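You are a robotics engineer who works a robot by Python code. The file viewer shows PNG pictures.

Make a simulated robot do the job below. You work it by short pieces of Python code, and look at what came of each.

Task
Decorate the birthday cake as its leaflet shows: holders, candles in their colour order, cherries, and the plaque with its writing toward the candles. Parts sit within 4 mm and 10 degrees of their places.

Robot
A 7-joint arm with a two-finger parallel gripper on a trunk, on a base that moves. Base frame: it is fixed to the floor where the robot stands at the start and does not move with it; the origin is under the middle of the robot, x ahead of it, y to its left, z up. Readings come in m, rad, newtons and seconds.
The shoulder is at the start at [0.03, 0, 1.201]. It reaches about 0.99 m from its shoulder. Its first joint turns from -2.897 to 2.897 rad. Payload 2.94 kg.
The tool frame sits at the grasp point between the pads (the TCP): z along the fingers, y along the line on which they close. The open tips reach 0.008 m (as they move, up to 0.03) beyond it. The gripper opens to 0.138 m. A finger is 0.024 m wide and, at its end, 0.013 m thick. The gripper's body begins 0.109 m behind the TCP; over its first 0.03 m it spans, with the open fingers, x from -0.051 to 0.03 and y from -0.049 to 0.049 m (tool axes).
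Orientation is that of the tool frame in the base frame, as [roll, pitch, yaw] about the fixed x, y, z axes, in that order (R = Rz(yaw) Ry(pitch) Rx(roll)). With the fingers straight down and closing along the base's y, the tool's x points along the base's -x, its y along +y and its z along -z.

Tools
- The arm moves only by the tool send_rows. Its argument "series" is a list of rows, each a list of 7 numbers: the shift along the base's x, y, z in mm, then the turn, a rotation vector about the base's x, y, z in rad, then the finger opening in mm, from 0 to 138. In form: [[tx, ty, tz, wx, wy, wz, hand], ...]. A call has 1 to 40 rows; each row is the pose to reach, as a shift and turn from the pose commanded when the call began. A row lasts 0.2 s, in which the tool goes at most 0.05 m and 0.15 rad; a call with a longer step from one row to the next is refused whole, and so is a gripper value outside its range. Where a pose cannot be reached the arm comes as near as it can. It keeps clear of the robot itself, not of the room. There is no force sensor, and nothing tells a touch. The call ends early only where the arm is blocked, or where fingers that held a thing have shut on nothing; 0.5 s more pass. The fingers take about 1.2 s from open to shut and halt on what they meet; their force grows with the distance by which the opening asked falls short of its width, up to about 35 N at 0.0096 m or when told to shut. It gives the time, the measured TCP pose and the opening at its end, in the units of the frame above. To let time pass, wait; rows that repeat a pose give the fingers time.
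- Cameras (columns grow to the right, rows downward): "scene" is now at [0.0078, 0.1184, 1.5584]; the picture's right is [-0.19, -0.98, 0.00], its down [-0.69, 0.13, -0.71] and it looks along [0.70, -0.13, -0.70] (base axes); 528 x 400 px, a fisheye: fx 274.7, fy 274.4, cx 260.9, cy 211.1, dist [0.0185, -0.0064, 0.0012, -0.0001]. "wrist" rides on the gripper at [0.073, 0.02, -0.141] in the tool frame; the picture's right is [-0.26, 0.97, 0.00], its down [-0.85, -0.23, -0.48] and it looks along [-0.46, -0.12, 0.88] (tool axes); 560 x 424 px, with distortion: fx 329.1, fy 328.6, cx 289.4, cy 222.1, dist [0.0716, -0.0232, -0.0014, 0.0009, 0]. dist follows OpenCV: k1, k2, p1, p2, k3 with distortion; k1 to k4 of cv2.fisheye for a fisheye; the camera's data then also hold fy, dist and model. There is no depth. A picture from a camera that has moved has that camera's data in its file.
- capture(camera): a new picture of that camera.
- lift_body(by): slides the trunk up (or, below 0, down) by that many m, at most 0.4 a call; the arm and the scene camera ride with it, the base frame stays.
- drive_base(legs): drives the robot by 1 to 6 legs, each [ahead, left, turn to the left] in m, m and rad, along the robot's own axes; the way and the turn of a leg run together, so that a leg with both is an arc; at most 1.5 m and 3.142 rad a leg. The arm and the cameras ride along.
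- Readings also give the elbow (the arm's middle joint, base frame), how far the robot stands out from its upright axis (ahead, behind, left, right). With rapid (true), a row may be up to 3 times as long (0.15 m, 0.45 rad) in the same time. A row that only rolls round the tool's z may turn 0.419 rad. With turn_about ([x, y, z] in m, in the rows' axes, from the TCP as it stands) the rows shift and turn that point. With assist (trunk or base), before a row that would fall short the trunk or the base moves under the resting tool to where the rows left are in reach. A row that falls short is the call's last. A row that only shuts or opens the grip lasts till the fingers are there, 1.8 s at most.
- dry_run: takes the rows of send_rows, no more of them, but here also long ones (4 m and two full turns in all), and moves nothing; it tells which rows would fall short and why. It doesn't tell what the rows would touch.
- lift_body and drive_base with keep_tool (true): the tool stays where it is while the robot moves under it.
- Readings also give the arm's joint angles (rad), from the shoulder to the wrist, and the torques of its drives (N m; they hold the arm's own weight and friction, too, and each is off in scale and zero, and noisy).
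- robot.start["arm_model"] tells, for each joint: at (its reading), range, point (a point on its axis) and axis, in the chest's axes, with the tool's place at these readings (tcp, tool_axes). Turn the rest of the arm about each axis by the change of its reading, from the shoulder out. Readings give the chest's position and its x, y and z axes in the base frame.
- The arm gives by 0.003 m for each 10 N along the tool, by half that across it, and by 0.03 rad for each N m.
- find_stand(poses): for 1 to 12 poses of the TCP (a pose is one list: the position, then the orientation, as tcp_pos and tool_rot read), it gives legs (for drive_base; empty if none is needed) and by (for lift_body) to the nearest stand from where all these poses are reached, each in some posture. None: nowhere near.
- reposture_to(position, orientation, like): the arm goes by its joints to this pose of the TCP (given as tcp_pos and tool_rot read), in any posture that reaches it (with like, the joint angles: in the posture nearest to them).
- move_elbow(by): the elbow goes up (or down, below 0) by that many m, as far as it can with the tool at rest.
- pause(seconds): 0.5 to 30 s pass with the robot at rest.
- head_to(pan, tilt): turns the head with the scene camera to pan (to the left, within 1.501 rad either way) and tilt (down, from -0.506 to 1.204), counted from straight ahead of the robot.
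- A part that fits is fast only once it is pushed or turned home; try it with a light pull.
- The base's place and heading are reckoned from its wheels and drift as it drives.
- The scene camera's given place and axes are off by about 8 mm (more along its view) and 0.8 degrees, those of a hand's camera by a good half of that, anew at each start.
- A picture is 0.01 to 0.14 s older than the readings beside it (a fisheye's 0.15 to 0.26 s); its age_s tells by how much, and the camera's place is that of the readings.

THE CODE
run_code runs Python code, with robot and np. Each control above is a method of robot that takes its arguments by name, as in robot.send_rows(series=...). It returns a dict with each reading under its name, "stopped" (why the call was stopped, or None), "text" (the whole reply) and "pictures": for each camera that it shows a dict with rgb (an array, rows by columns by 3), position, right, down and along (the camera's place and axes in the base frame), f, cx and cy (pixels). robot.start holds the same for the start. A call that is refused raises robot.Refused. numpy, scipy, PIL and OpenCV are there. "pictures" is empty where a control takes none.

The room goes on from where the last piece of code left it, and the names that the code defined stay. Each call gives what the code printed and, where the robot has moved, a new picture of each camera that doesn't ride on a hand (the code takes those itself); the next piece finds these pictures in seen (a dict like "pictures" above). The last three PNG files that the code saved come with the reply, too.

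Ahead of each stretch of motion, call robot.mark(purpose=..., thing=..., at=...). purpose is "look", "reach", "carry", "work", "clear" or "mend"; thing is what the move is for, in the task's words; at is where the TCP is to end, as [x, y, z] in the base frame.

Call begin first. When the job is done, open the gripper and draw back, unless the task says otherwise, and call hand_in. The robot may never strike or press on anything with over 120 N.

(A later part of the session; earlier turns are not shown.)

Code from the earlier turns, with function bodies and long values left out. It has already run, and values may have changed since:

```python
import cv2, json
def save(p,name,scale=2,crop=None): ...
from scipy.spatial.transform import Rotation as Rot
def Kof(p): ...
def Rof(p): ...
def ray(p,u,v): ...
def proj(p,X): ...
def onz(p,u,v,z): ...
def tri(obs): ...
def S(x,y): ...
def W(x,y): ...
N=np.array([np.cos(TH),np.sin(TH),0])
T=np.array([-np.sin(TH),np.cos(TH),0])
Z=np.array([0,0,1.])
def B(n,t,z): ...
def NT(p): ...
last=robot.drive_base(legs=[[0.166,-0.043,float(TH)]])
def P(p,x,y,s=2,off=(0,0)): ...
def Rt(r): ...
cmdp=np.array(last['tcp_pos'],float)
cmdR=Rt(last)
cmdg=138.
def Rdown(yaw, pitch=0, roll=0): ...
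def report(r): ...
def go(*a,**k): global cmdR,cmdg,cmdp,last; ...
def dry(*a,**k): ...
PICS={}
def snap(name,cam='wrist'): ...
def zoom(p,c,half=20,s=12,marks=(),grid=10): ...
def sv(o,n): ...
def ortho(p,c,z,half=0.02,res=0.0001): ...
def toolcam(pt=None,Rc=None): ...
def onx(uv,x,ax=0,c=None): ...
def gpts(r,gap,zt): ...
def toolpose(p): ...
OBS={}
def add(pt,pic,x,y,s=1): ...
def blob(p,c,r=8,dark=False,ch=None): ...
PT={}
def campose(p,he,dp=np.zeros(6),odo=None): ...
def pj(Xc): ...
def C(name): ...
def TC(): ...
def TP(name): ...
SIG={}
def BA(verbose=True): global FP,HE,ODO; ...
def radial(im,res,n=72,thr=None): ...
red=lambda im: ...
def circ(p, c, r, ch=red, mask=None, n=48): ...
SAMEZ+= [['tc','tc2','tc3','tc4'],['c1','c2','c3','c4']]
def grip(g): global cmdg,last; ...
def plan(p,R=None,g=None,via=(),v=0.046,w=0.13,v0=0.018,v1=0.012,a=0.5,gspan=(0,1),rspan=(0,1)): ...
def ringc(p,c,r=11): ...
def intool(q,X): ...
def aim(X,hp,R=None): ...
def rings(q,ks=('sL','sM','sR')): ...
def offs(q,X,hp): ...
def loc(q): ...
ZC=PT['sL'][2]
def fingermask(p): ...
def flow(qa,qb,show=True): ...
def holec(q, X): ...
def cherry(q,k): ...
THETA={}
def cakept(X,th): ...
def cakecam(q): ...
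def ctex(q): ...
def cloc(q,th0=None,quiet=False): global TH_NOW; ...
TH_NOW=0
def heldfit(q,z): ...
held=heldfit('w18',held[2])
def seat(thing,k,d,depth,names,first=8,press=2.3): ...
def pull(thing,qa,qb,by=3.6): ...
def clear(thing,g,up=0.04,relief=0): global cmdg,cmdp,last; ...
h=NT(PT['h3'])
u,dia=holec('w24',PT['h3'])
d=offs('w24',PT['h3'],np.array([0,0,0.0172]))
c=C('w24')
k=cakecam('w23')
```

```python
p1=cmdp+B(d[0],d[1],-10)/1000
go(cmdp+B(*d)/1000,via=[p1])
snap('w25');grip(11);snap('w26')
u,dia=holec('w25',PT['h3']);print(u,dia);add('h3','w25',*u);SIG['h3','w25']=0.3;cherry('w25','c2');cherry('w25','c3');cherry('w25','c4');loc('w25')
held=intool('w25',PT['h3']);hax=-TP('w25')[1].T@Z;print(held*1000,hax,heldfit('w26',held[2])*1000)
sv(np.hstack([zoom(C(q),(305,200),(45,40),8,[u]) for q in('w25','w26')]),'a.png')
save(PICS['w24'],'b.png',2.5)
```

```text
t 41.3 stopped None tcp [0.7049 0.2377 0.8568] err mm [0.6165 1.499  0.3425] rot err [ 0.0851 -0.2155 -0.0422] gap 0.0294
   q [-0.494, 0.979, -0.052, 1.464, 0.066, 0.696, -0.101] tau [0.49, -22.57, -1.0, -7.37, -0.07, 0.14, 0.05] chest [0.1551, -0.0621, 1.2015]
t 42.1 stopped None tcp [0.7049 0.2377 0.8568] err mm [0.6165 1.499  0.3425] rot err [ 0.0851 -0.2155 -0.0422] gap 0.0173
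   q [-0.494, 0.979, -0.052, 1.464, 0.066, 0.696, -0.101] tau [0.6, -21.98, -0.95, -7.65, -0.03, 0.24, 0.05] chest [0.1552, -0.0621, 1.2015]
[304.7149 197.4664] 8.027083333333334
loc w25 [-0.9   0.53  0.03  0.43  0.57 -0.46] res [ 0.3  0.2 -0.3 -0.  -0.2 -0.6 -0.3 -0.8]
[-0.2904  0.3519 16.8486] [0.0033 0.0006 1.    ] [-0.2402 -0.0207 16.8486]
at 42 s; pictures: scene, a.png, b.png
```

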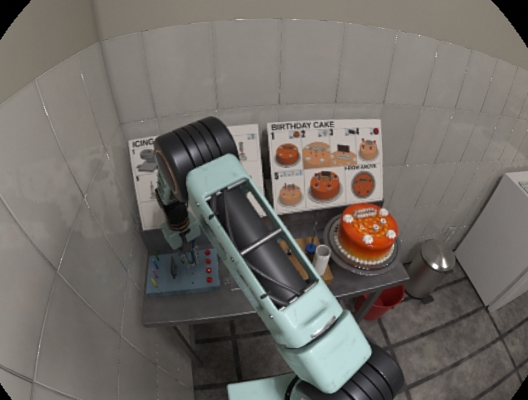

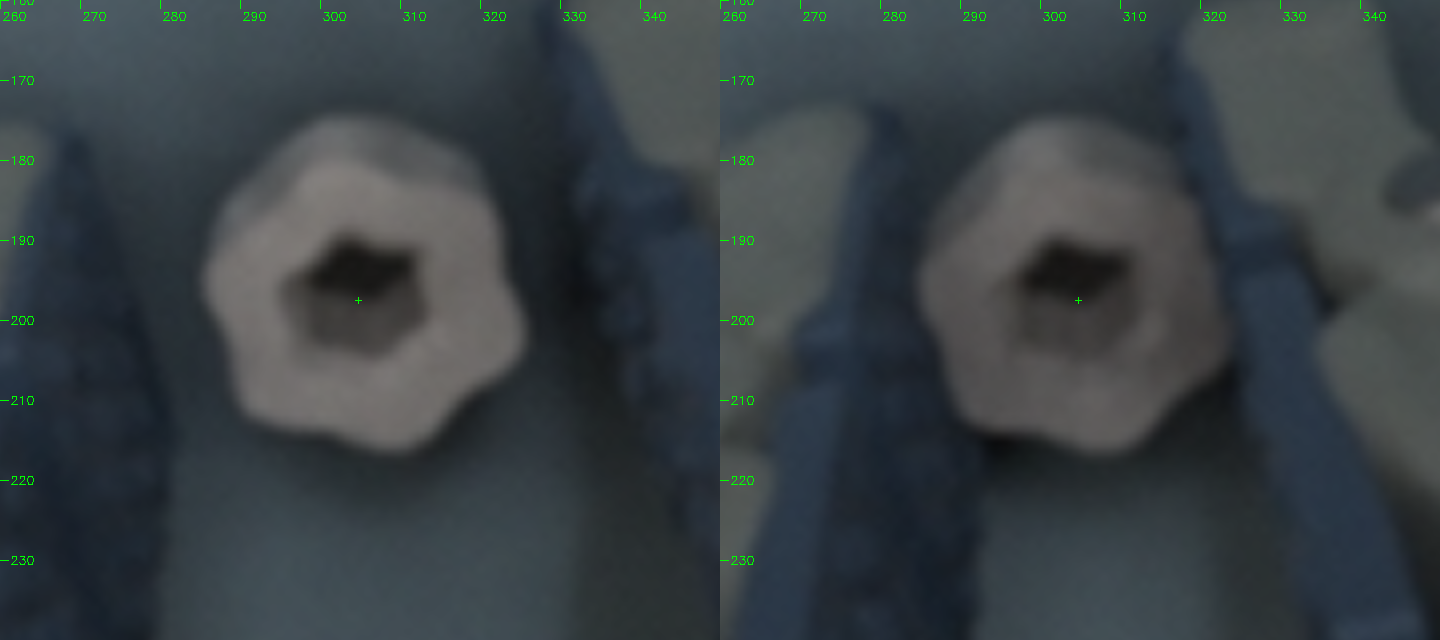

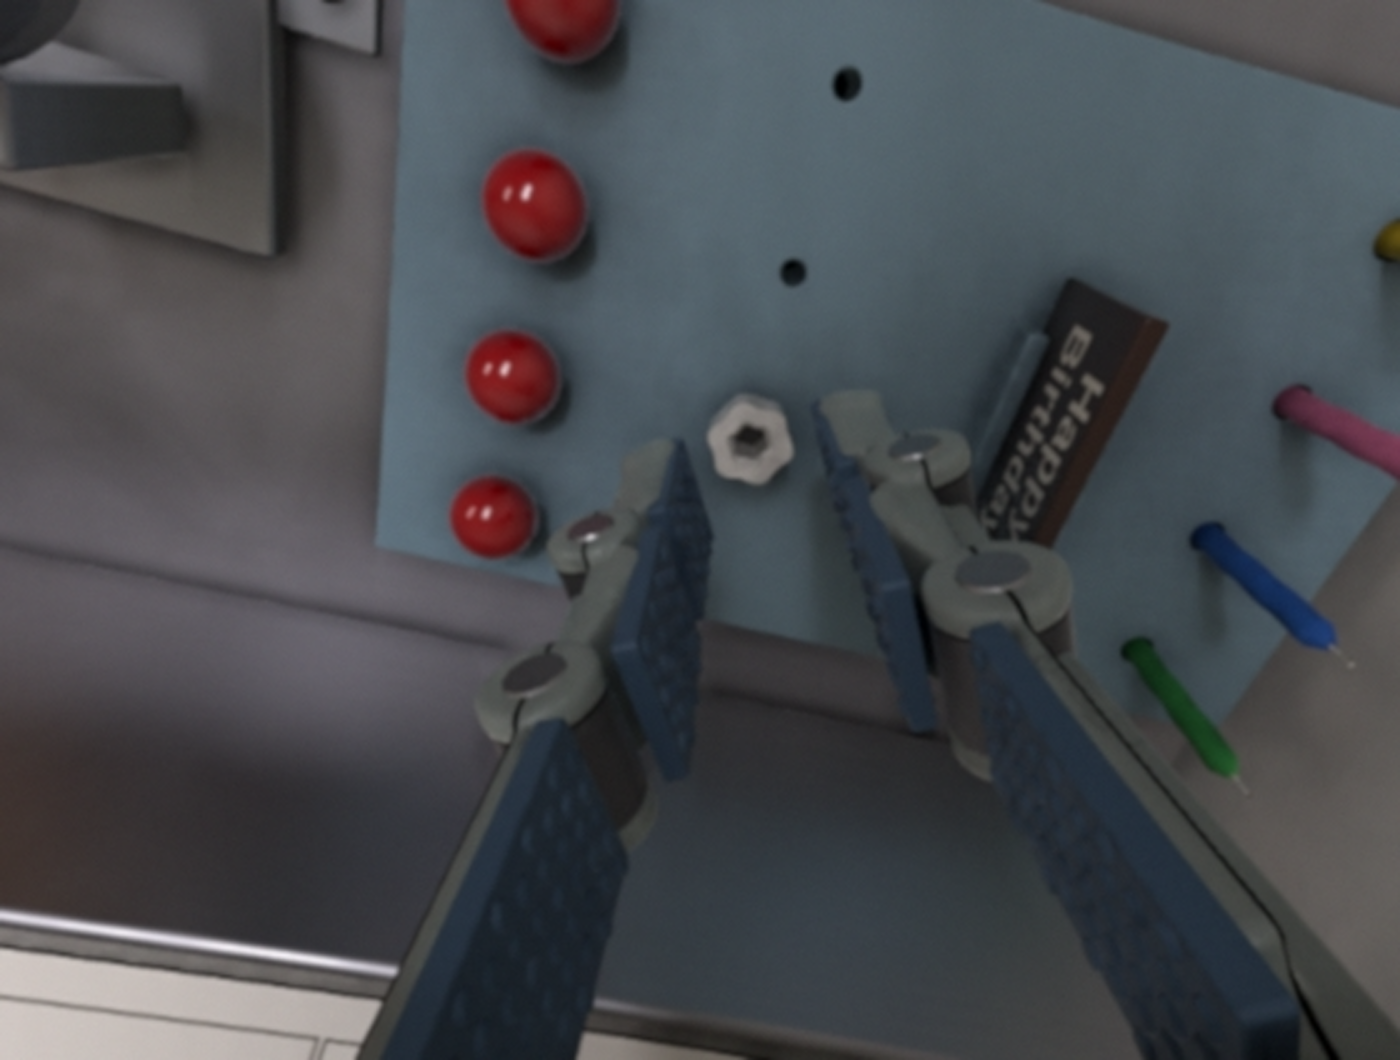

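```python
tgt=cakept(PT['sL'],TH_NOW);h=NT(cmdp)
p=aim(tgt,np.array([-0.0003,0,0.05]),Rdown(0))+B(0.0012,-0.0009,0);p[2]=1.028
robot.mark(purpose='carry',thing='third holder',at=[p[0],p[1],0.997])
x=NT(p)
go(p,Rdown(0),via=[B(h[0],h[1],0.90),B(0.69,0.14,1.01),B(0.652,-0.12,1.085),B(x[0],x[1]+0.004,1.048)],v0=0.007,v1=0.008,rspan=(0.12,0.9))
snap('w27');cloc('w27')
held=heldfit('w27',held[2]);print(held*1000)
d=offs('w27',cakept(PT['sL'],TH_NOW),held+hax*0.028)
c=cakecam('w27');sv(np.hstack([zoom(C('w26'),(305,190),(45,40),8),zoom(c,(305,190),(45,40),8,[proj(c,PT['sL']),proj(TC(),held)])]),'a.png')
```

```text
t 46.4 stopped None tcp [ 0.6432 -0.2974  1.0281] err mm [-1.82   -0.5071  0.1   ] rot err [-0.1485 -0.0001  0.0389] gap 0.0173
   q [0.312, 0.607, -0.342, 1.632, 0.237, 0.941, -0.733] tau [0.32, -18.89, -2.07, -8.36, -0.17, 0.15, 0.08] chest [0.1551, -0.062, 1.2015]
cloc w27 40 dp [-0.15  0.45 -1.34  0.31  0.09  0.02] cake turned deg 1.50 med px 0.08
[-0.0647  0.1142 16.8486]
target minus held point (n,t,z mm) [  1.8164   0.2655 -16.8024]  true-cmd [-2.6985  0.609  -0.4678]
at 46 s; pictures: scene, a.png
```

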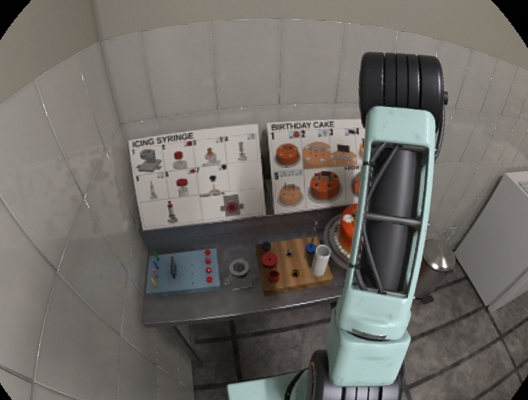

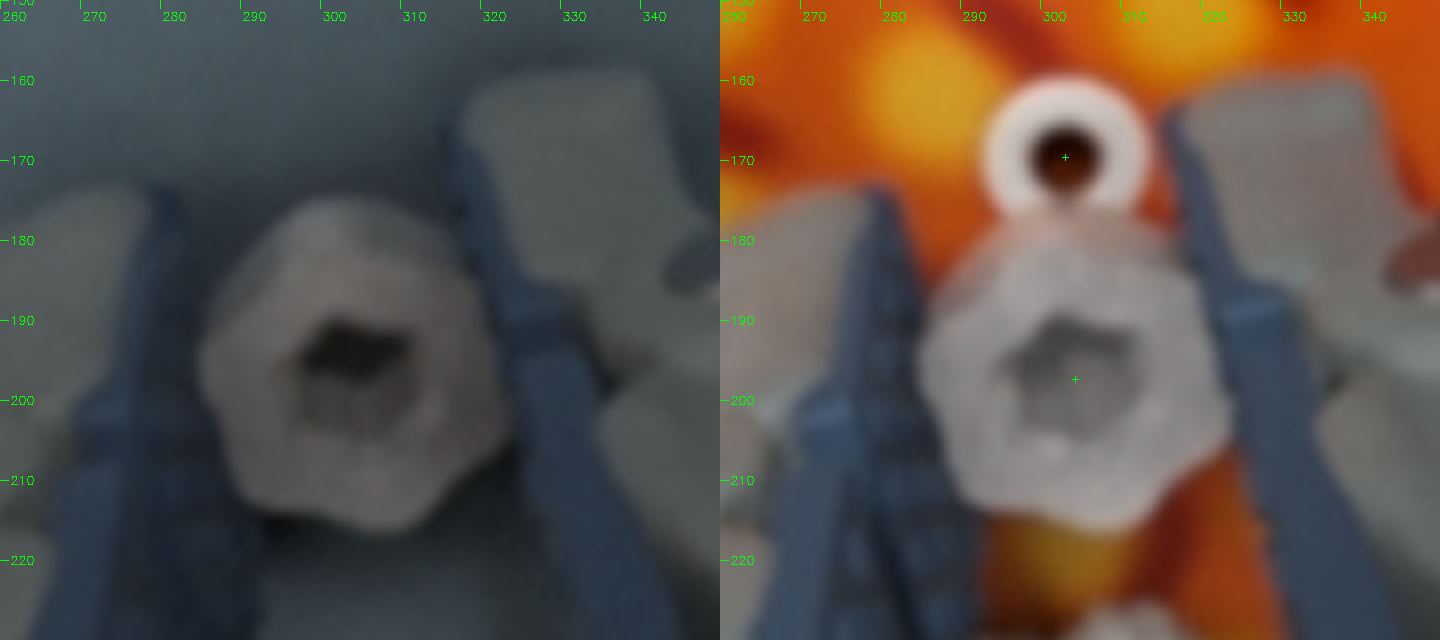

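```python
e=seat('third holder','sL',d,-d[2]+28-14.0,['w28'],press=3.5)
print(heldfit('w28',held[2])*1000)
sv(np.hstack([zoom(C(q),(305,190),(45,40),8,[proj(TC(),held)]) for q in('w27','w28')]),'a.png')
ims=[]
for q in('w3','w4','w5','w15','w16','w24','w25'):
    c=C(q);ims.append(zoom(c,proj(c,B(0.687,0.295,0.84)),(60,70),3,grid=20))
c=C('w0');ims.append(zoom(c,proj(c,B(0.687,0.295,0.84)),(30,35),6))
sv(np.vstack([np.hstack(ims[:4]),np.hstack(ims[4:])]),'b.png')
```

```text
t 47.8 stopped None tcp [ 0.646  -0.2975  0.9952] err mm [-0.7938 -0.9134  1.5024] rot err [-0.2059 -0.1719 -0.0187] gap 0.0165
   q [0.326, 0.66, -0.323, 1.644, 0.255, 0.876, -0.744] tau [0.13, -15.14, -1.38, -6.04, 0.16, -0.07, 0.07] chest [0.1528, -0.0617, 1.2009]
cloc w28 37 dp [-0.47  0.98  0.98 -0.13  0.18 -0.  ] cake turned deg 1.01 med px 0.12
socket minus held [ 0.2832  0.3309 13.8667]
[-0.0514  0.1077 16.8486]
at 48 s; pictures: scene, a.png, b.png
```

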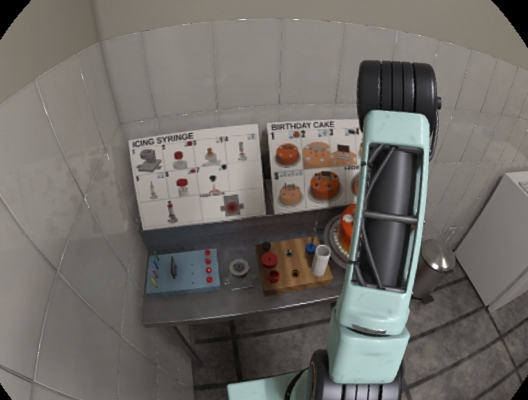

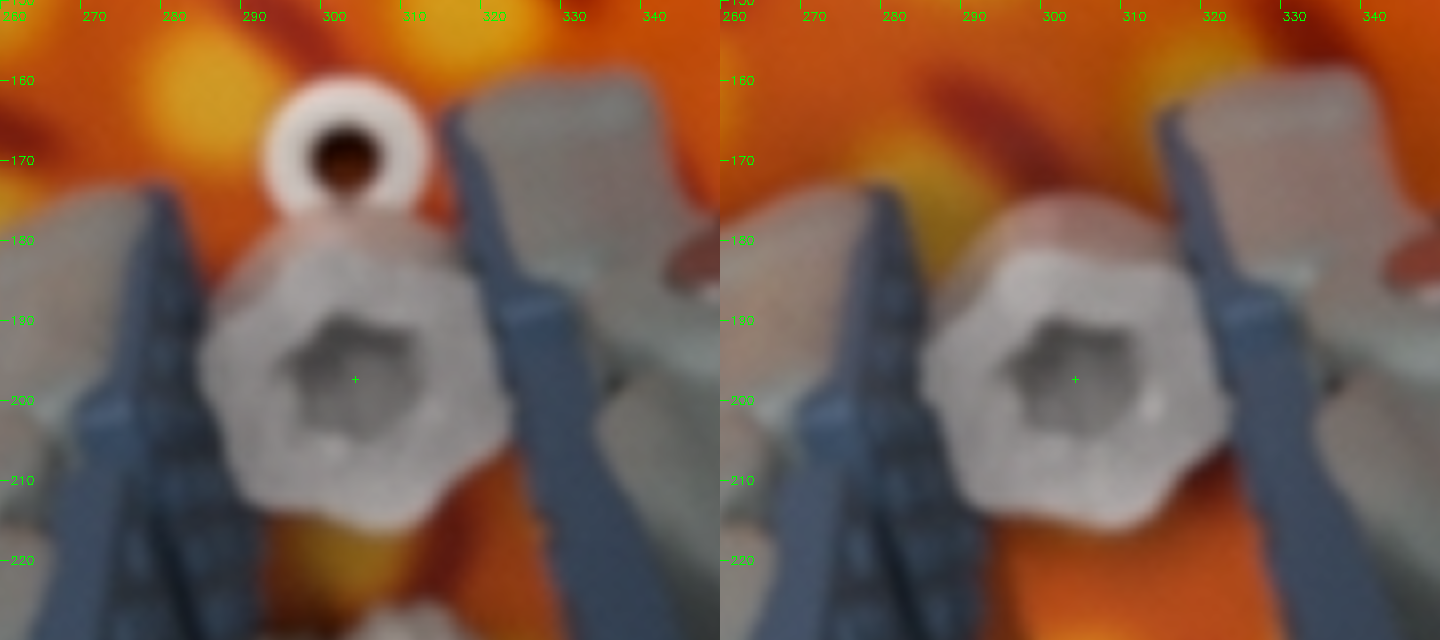

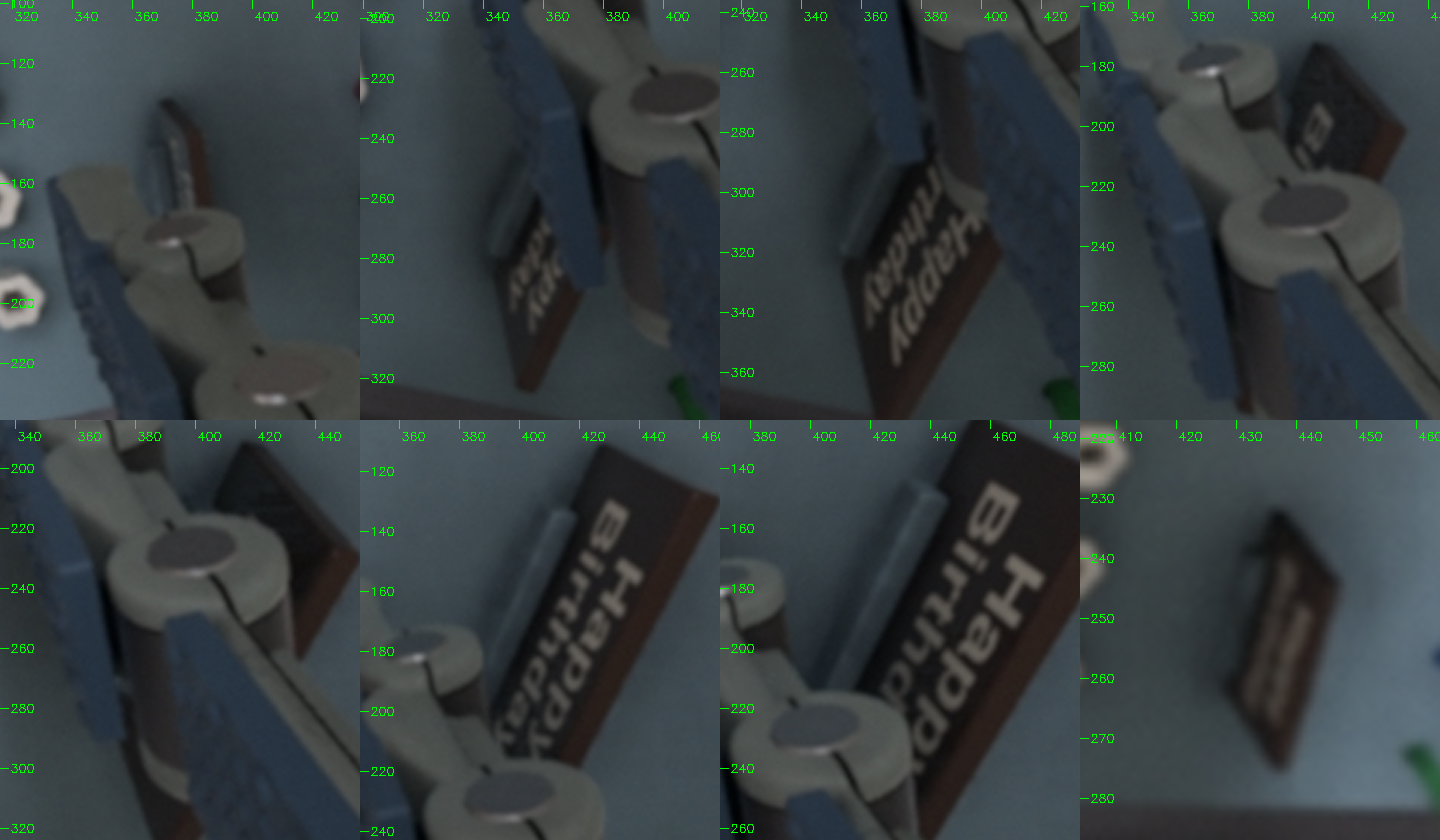

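```python
def TR(d,cam=C):
    X,e=tri([(cam(q),*uv) for q,uv in d.items()]);return NT(X),np.round(e,1)
print('near top outer',*TR({'w15':(432.5,201),'w24':(466.5,129),'w16':(455,231),'w0':(447,243.5),'w3':(383.5,143)}))
print('near top inner',*TR({'w24':(458.5,126),'w16':(446,226.5)}))
print('near bot inner',*TR({'w24':(428,111),'w15':(401.5,172),'w3':(370,132),'w16':(416,191)}))
print('far top outer',*TR({'w4':(357.5,324.5),'w0':(438.5,275.5)}))
for z in (0.858,0.86):print(NT(onz(C('w4'),357.5,324.5,z)),NT(onz(C('w4'),351,323,z)),NT(onz(C('w24'),466.5,129,z)),NT(onz(C('w24'),458.5,126,z)))
print('rail',*TR({'w24':(418.5,135),'w25':(445.5,149)}))
ims=[ortho(cakecam(q),(0.699,-0.3337),ZC+0.005,(0.024,0.055),0.00016) for q in('w2','w7','w8','w10','w14','w18','w27','w28')]
for im in ims:
    cv2.line(im,(0,150),(700,150),(0,255,0),1);cv2.line(im,(344,0),(344,300),(0,255,0),1)
sv(np.vstack([np.hstack(ims[i:i+2]) for i in range(0,8,2)]),'a.png')
```

```text
near top outer [0.6555 0.3003 0.865 ] [0.2 0.2 0.9 1.3 0.3]
near top inner [0.655  0.2966 0.865 ] [0. 0.]
near bot inner [0.6554 0.2974 0.8251] [0.4 0.6 0.1 0.1]
far top outer [0.7235 0.3033 0.8582] [0.4 0.4]
[0.724  0.3039 0.858 ] [0.7239 0.2992 0.858 ] [0.656  0.3044 0.858 ] [0.6556 0.3002 0.858 ]
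[0.7222 0.3029 0.86  ] [0.7221 0.2982 0.86  ] [0.6558 0.3033 0.86  ] [0.6554 0.2992 0.86  ]
rail [0.6666 0.2944 0.835 ] [0.4 0.4]
at 48 s; pictures: a.png
```

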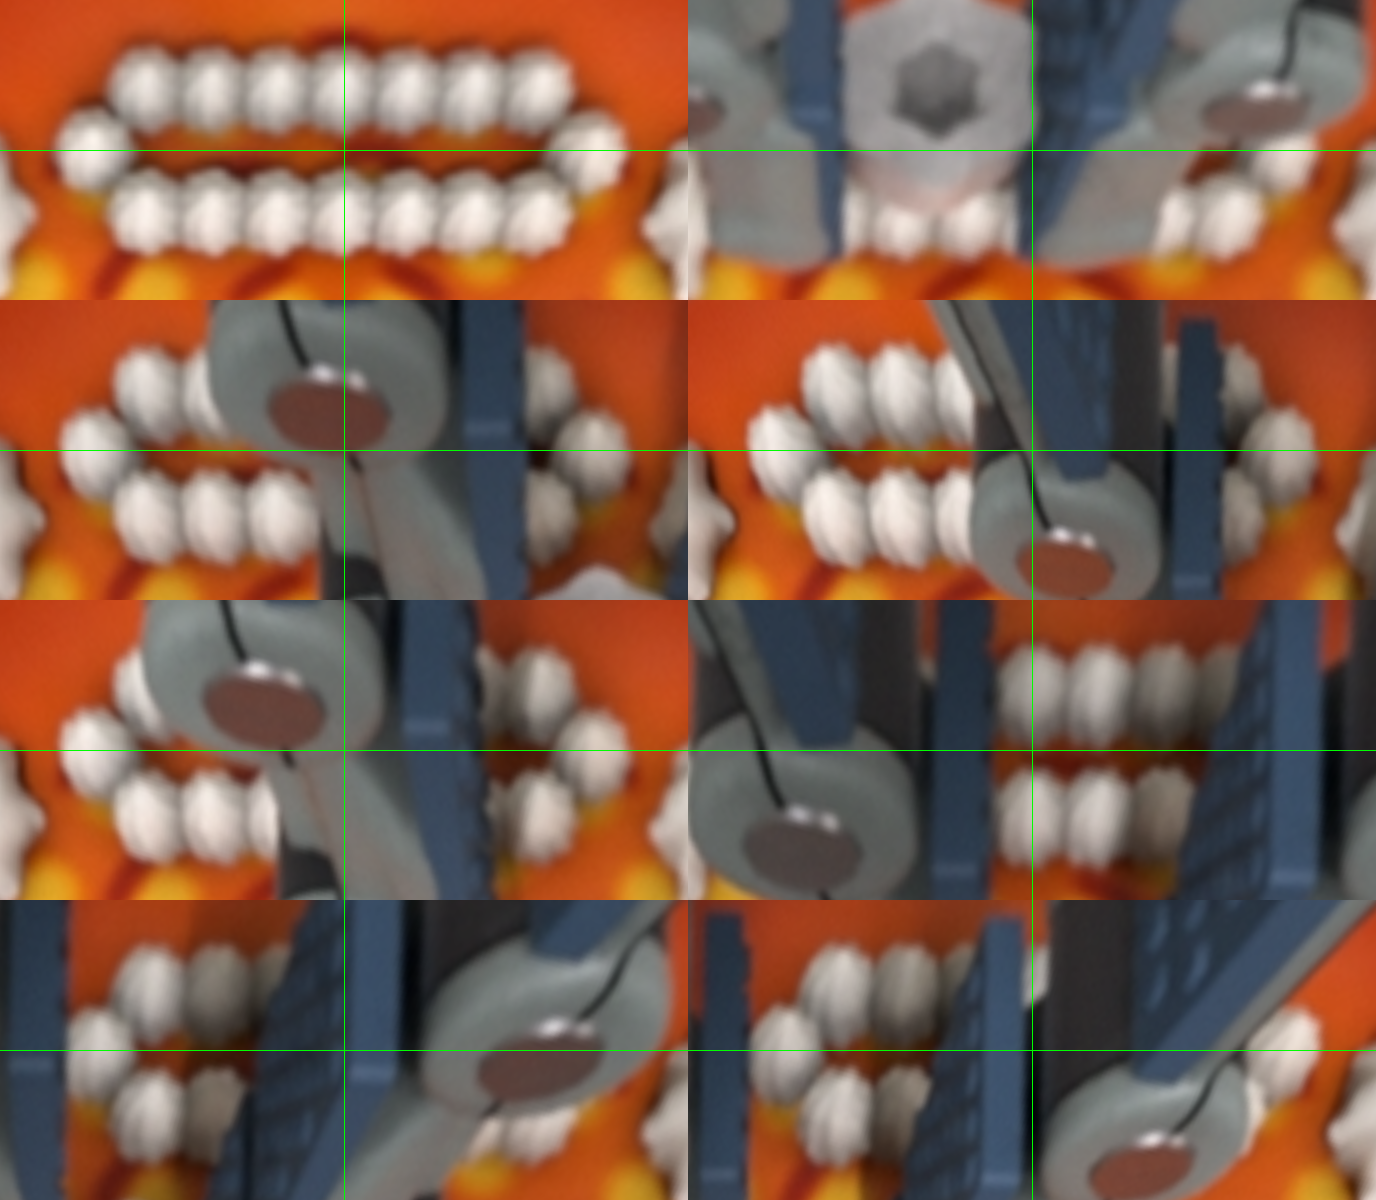

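```python
clear('third holder',26,relief=3)
snap('w29');cloc('w29')
h=np.array([0.6867,0.2975])
robot.mark(purpose='reach',thing='the plaque',at=B(h[0],h[1],0.879).tolist())
go(B(h[0],h[1],0.912),Rdown(0),20,via=[B(0.655,-0.15,1.072),B(0.68,0.16,1.02),B(h[0],h[1],0.942)],gspan=(0.2,0.22))
snap('w30');save(PICS['w30'],'b.png',2.5)
k=cakecam('w29');sv(zoom(k,(260,180),(110,70),5,proj(k,[PT['sR']+Z*.014,PT['sM']+Z*.014,PT['sL']+Z*.014])),'a.png')
```

```text
t 49.7 stopped None tcp [ 0.6466 -0.2962  1.032 ] err mm [-0.2228  0.3881 -1.6976] rot err [-0.2059 -0.1719 -0.0187] gap 0.0267
   q [0.316, 0.604, -0.337, 1.621, 0.232, 0.953, -0.724] tau [0.71, -18.39, -1.91, -9.08, -0.06, 0.36, 0.05] chest [0.153, -0.0608, 1.2011]
cloc w29 47 dp [-0.77  0.24  0.38  0.1   0.13 -0.09] cake turned deg 0.52 med px 0.08
t 53.6 stopped None tcp [0.6858 0.2973 0.9119] err mm [-0.881  -0.2186 -0.1   ] rot err [-0.0913 -0.0572 -0.133 ] gap 0.0203
   q [-0.663, 0.909, -0.154, 1.414, 0.162, 0.829, 0.466] tau [0.79, -22.3, -1.36, -7.96, 0.06, 0.15, 0.02] chest [0.1528, -0.0607, 1.2007]
at 54 s; pictures: scene, b.png, a.png
```

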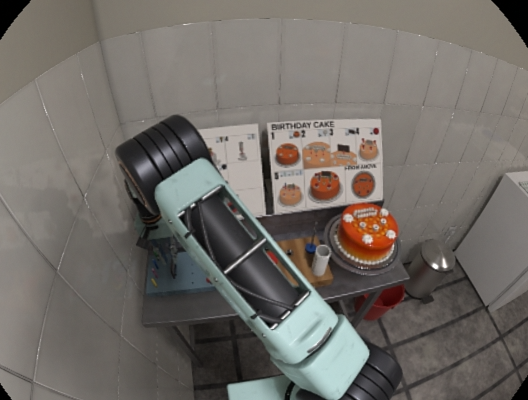

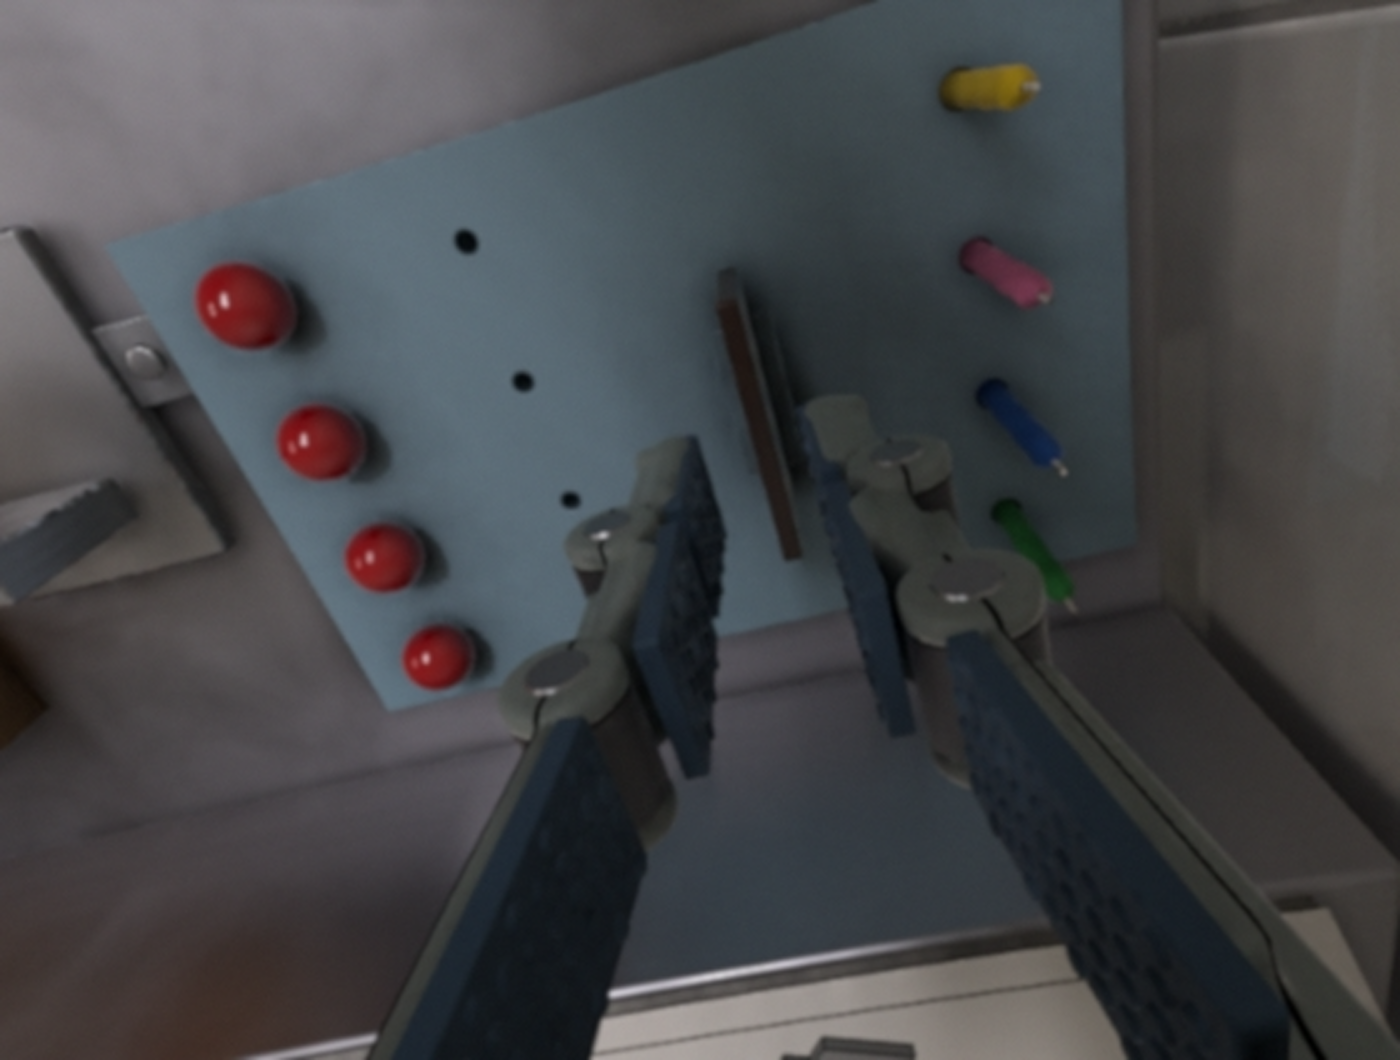

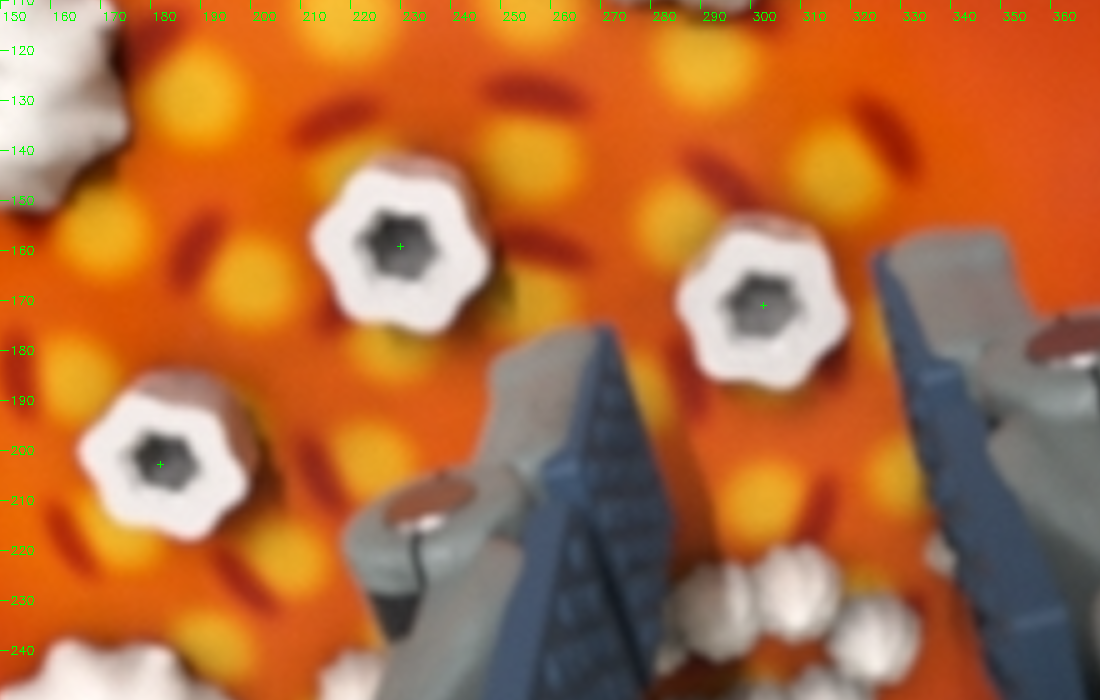

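```python
for k in('c1','c2','c3','c4'): cherry('w30',k)
add('tc','w30',108,246,2.5);add('tc3','w30',390,712,2.5);add('tc4','w30',1138,541,2.5);add('screw','w30',143,360,2.5)
for k,h_,qs in(('o1','h1',['w15','w16','w24','w25','w30']),('o2','h2',['w24','w25','w30']),('o3','h3',['w30'])):
    PT[k]=PT[h_]-Z*0.0145
    for q in qs:
        u0=proj(C(q),PT[k]);r=0.0048*329/((PT[k]-C(q)['position'])@C(q)['along'])
        if u0[1]>12: add(k,q,*blob(PICS[q],u0,r,True,ch=lambda im:im.mean(2)));SIG[k,q]=0.3
SAMEZ[3]+=['o1','o2','o3']
add('wy','w30',1037,86,2.5);add('wp','w30',1049,300,2.5);add('wb','w30',1065,472,2.5);add('wg','w30',1075,609,2.5);add('wb','w24',1353,665,2.5);add('wg','w24',1248,793,2.5);add('wb','w3',1166,464,2.5)
loc('w30')
c=C('w30');gam=lambda im,k=2.2: np.clip(im.astype(float)*k,0,255).astype(np.uint8)
sv(gam(np.hstack([zoom(c,(305,165),(35,70),7),zoom(C('w24'),(440,165),(45,70),7),zoom(C('w5'),(380,340),(45,70),7)])),'a.png')
for k in('wy','wp','wb','wg'):print(k,*TR(OBS[k]))
```

```text
loc w30 [-0.07 -0.48 -0.14  0.91  0.29 -0.5 ] res [ 0.6  0.6  0.   0.6 -0.8  0.7  0.9  0.6  0.7  0.5  0.6  0.6  0.4 -0.7
  0.2  2.  -1.2 -0.7  2.2  1.6 -2.3  0.  -0.4 -0.5 -0.  -0.7  0.2 -0.2]
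wy [0.6328 0.3581 0.8806] [0.1 0.2 0.2]
wp [0.6687 0.3578 0.8808] [0.2 0.6 0.5]
wb [0.7044 0.3577 0.8804] [0.2 0.3 0.4]
wg [0.7391 0.357  0.8805] [0.6 0.9 0.4 0.5]
at 54 s; pictures: a.png
```

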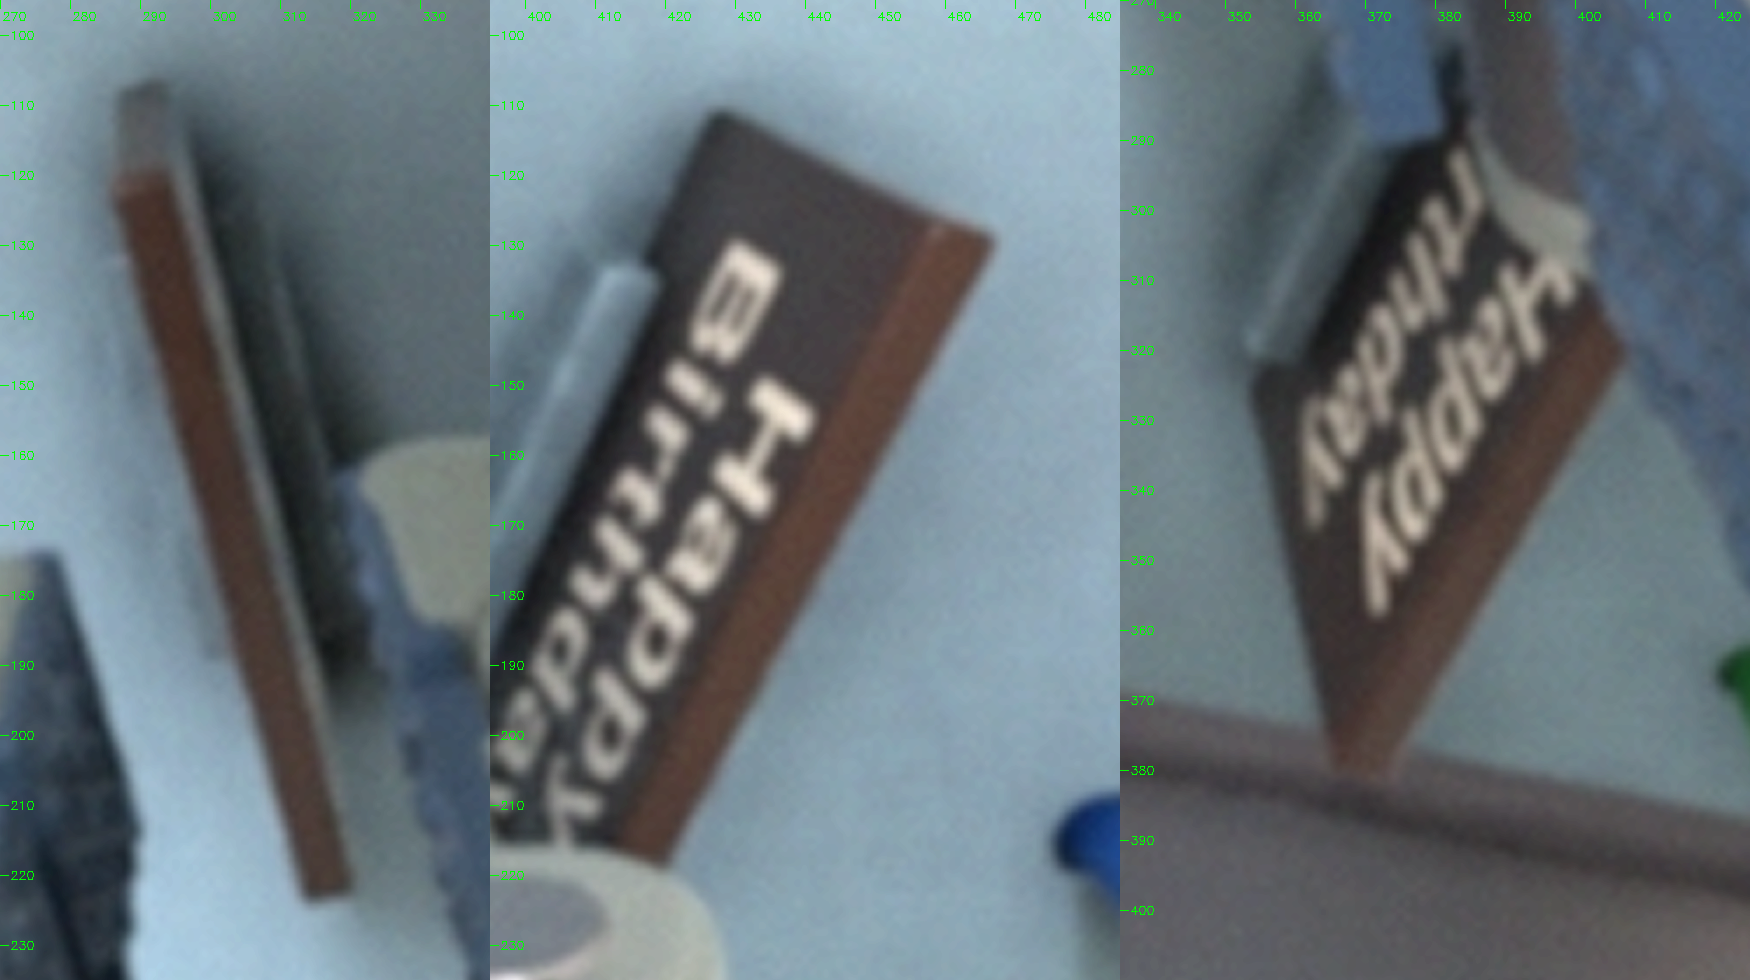

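```python
add('pNO','w30',294.2,119.2);add('pNI','w30',286,121.5);add('pFO','w30',320.3,222.2);add('pFI','w30',313.4,223.9)
add('pNO','w24',467.3,129);add('pNI','w24',458,125.8);add('pFO','w5',372.8,381.3);add('pFI','w5',365,380.3);add('pFO','w4',357.5,324.5);add('pFI','w4',351,323.3);add('pNO','w15',432.5,201)
add('pB','w24',427.5,110.5);add('pB','w30',286.6,108);add('pB','w15',401.5,172)
SAMEZ.append(['pNO','pNI','pFO','pFI'])
sd=BA(1)
for k in ['pNO','pNI','pFO','pFI','pB','o1','o2','o3','h1','c1','c2','c3','c4','wy','wp','wb','wg','sL','sM','sR']: print(k,NT(PT[k]),np.round(sd[k],1))
PC=np.mean([PT[k] for k in ['pNO','pNI','pFO','pFI']],axis=0)
d=offs('w30',PC,np.array([0,0.0001,0.013]))
for k in ['pNO','pNI','pFO','pFI']:print(intool('w30',PT[k])*1000)
```

```text
HE [-6.581  -9.055  11.0141  5.2269  3.6642  4.6516] sd [0.3869 0.2718 0.9104 1.2209 1.5367 1.0857] fp [  0.4593  11.4788   7.5106 -25.8834  29.9019]
w0 dp [-0.   0.   0.2] [ 0.1 -0.6  0. ] rms 0.39 [('tc', array([ 1.3, -0.2]))]
w1 dp [ 0.1  0.3 -0.5] [ 0.6  0.3 -0.3] rms 0.47 [('tc', array([0.5, 1.9])), ('noz', array([0.5, 1.1])), ('l2', array([-0.2, -1.4])), ('rFL', array([0.5, 1. ]))]
w15 dp [-0.9 -0.4  0.2] [-0.1  0.4  0.2] rms 0.20 []
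w16 dp [ 0.5  0.8 -0. ] [ 0.3 -0.3  0.2] rms 0.15 []
w2 dp [0.1 0.3 0. ] [ 0.4 -0.4  0.3] rms 0.38 []
w24 dp [-0.3 -0.7  0.2] [-0.4  0.3 -0.1] rms 0.17 []
w25 dp [-0.7  0.1 -0.3] [ 0.2  0.3 -0. ] rms 0.15 []
w3 dp [ 0.1 -0.   0.4] [-0.5 -0.1  0.8] rms 0.41 [('wg', array([0.7, 1.2]))]
w30 dp [ 0.5  0.  -0.1] [ 0.  -0.4 -0.1] rms 0.25 []
w4 dp [ 0.4  0.5 -0.2] [ 0.3 -0.4 -0.2] rms 0.37 [('wg', array([-0.1, -1.1]))]
w5 dp [ 0.2 -0.3 -0.2] [-0.3  0.2 -0.1] rms 0.16 []
w7 dp [-0.5 -0.5 -0. ] [-0.8  0.8 -0.2] rms 0.50 [('noz', array([-0.5, -1.1])), ('rod', array([0.2, 1. ])), ('rBR', array([-1. , -0.9]))]
w8 dp [ 0.2 -0.1  0. ] [-0.1 -0.2 -0. ] rms 0.04 []
pNO [0.6555 0.301  0.8645] [0.4 0.3 1. ]
pNI [0.6553 0.2966 0.8645] [0.5 0.3 1. ]
pFO [0.7185 0.3006 0.8645] [0.6 0.3 1. ]
pFI [0.7187 0.2962 0.8646] [0.6 0.3 1. ]
pB [0.6552 0.2965 0.8266] [0.5 0.4 1.3]
o1 [0.6326 0.2388 0.8248] [0.4 0.2 1.1]
o2 [0.6687 0.2386 0.8248] [0.4 0.3 1.1]
o3 [0.7046 0.2383 0.8247] [0.5 0.4 1.1]
h1 [0.6319 0.2383 0.8394] [0.5 0.3 1.3]
c1 [0.6324 0.1837 0.8344] [0.4 0.3 1.1]
c2 [0.6684 0.1835 0.8344] [0.4 0.3 1.1]
c3 [0.7043 0.1833 0.8345] [0.5 0.4 1.1]
c4 [0.7402 0.1831 0.8345] [0.6 0.5 1.1]
wy [0.6334 0.3588 0.8799] [0.5 0.5 1.2]
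wp [0.6692 0.3583 0.8802] [0.7 0.5 1.3]
wb [0.7052 0.3585 0.8798] [0.7 0.5 1.2]
wg [0.7405 0.3579 0.8795] [0.8 0.5 1.2]
sL [ 0.6452 -0.2956  0.9659] [0.5 0.4 1.2]
sM [ 0.6271 -0.3336  0.9659] [0.5 0.4 1.2]
sR [ 0.645  -0.3717  0.9658] [0.6 0.5 1.3]
target minus held point (n,t,z mm) [  0.6271   0.9349 -34.3771]  true-cmd [-0.3293  0.0769 -0.107 ]
[30.9231  3.3845 47.3625]
[31.1443 -1.0297 47.3641]
[-32.0637   3.2322  47.3968]
[-32.251   -1.1835  47.3822]
at 54 s; pictures: none, as the robot has not moved
```

```python
p1=cmdp+B(d[0],d[1],-12)/1000
go(cmdp+B(*d)/1000,via=[p1])
snap('w31');grip(0);snap('w32')
def trayloc(q,cs=(),os=('o1','o2','o3')):
    c=C(q)
    for k in cs:
        u0=proj(c,PT[k])
        if 28<u0[0]<530 and 28<u0[1]<395: cherry(q,k)
    for k in os:
        u0=proj(c,PT[k]);r=0.0048*329/((PT[k]-c['position'])@c['along'])
        if 12<u0[0]<548 and 12<u0[1]<410: add(k,q,*blob(PICS[q],u0,r,True,ch=lambda im:im.mean(2)));SIG[k,q]=0.3
    loc(q)
for q in('w31','w32'):trayloc(q,('c1','c2','c3','c4'))
held=intool('w31',PC);hax=-TP('w31')[1].T@Z;print(held*1000,hax)
PK=[intool('w31',PT[k]) for k in ['pNO','pNI','pFO','pFI']];PK+=[x+hax*0.040 for x in PK]
sv(gam(np.hstack([zoom(C(q),(305,190),(45,80),6,proj(TC(),PK[:6])) for q in('w31','w32')])),'a.png')
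```

```text
t 54.3 stopped None tcp [0.6872 0.2989 0.8775] err mm [-0.0972  0.4863 -0.1229] rot err [-0.0913 -0.0572 -0.133 ] gap 0.0203
   q [-0.658, 0.974, -0.145, 1.401, 0.169, 0.777, 0.463] tau [0.72, -22.96, -1.36, -7.81, 0.04, 0.16, 0.0] chest [0.153, -0.0607, 1.2007]
t 55.1 stopped None tcp [0.6871 0.2988 0.8778] err mm [-0.2629  0.3362  0.1771] rot err [-0.034  -0.1146 -0.0757] gap 0.0048
   q [-0.658, 0.972, -0.145, 1.403, 0.169, 0.777, 0.463] tau [0.54, -22.34, -1.54, -8.06, -0.05, 0.25, 0.05] chest [0.1529, -0.0607, 1.2007]
loc w31 [ 0.37 -0.05  0.12 -0.23 -0.26  0.02] res [-0.2  0.1 -0.3 -0.   0.   0.2  0.1  0.2  0.1  0.1  0.1  0.  -0.2 -0.1]
loc w32 [ 0.27 -0.07  0.16 -0.28 -0.18 -0.22] res [-0.3 -0.1 -0.3 -0.1 -0.1  0.2  0.1  0.1  0.2  0.1  0.2  0.1 -0.2 -0.2]
[-0.3105 -0.0357 13.2425] [0.0015 0.0019 1.    ]
at 55 s; pictures: scene, a.png
```

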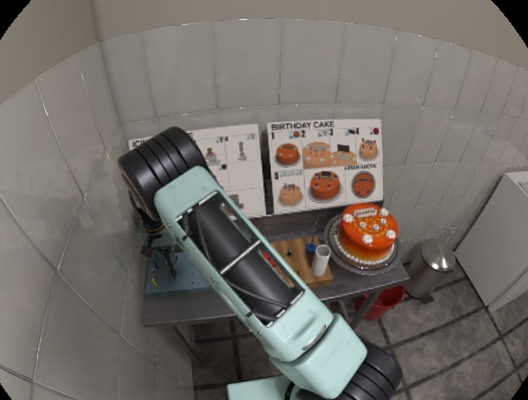

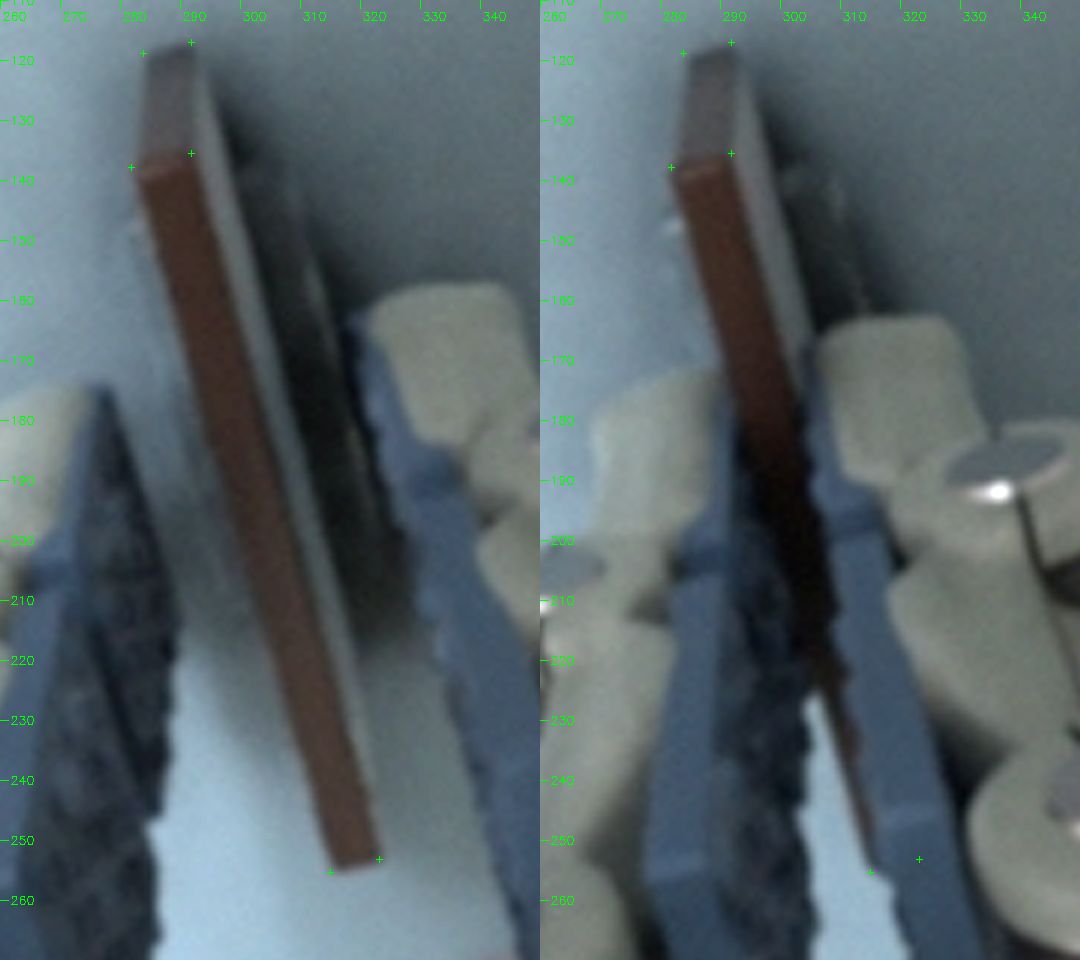

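```python
GR=B(0.6988,-0.3335,ZC)
held=np.array([-0.0004,0.00015,0.0133]);h=NT(cmdp)
Rg=Rdown(-90+np.degrees(TH_NOW))
print('writing will face',NT(Rg@cmdR.T@(-T)))
p=aim(cakept(GR,TH_NOW),held+hax*0.04,Rg)+B(0.0015,-0.0007,0);p[2]=1.044;x=NT(p)
args=(p,Rg);kw=dict(via=[B(h[0],h[1],0.915),B(0.68,0.18,1.02),B(0.685,-0.13,1.10),B(x[0],x[1]+0.004,1.064)],v0=0.008,v1=0.008,rspan=(0.14,0.9))
dry(*args,**kw)
robot.mark(purpose='carry',thing='the plaque',at=[p[0],p[1],1.019])
go(*args,**kw)
snap('w33');cloc('w33')
d=offs('w33',cakept(GR,TH_NOW),held+hax*0.04)
print('groove dir in tool',TP('w33')[1].T@Rot.from_euler('z',TH_NOW).apply(T))
save(PICS['w33'],'b.png',2.5)
k=cakecam('w33');G=[GR+T*s*0.031+N*u*0.002+Z*0.005 for s in(1,-1) for u in(1,-1)]
sv(np.hstack([gam(zoom(C('w32'),(305,170),(45,80),6,proj(TC(),PK[:6]))),zoom(k,(305,170),(45,80),6,np.vstack([proj(TC(),PK[:6]),proj(k,G)]))]),'a.png')
```

```text
writing will face [-1.     -0.0091  0.    ]
every row is in reach
t 59.8 stopped None tcp [ 0.6984 -0.3332  1.0425] err mm [-1.6479  0.3281 -1.5   ] rot err [-0.0003  0.034   0.0763] gap 0.0048
   q [0.206, 0.817, -0.611, 1.307, 0.473, 1.161, 0.712] tau [0.08, -21.26, -3.6, -8.57, -0.08, 0.24, 0.08] chest [0.1539, -0.0618, 1.2013]
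cloc w33 45 dp [ 0.25  0.31 -0.28  0.07 -0.28 -0.04] cake turned deg 0.54 med px 0.19
target minus held point (n,t,z mm) [  0.0542  -0.9131 -23.0214]  true-cmd [-1.5241  1.6373 -1.7975]
groove dir in tool [ 1.      0.0014 -0.0002]
at 60 s; pictures: scene, b.png, a.png
```

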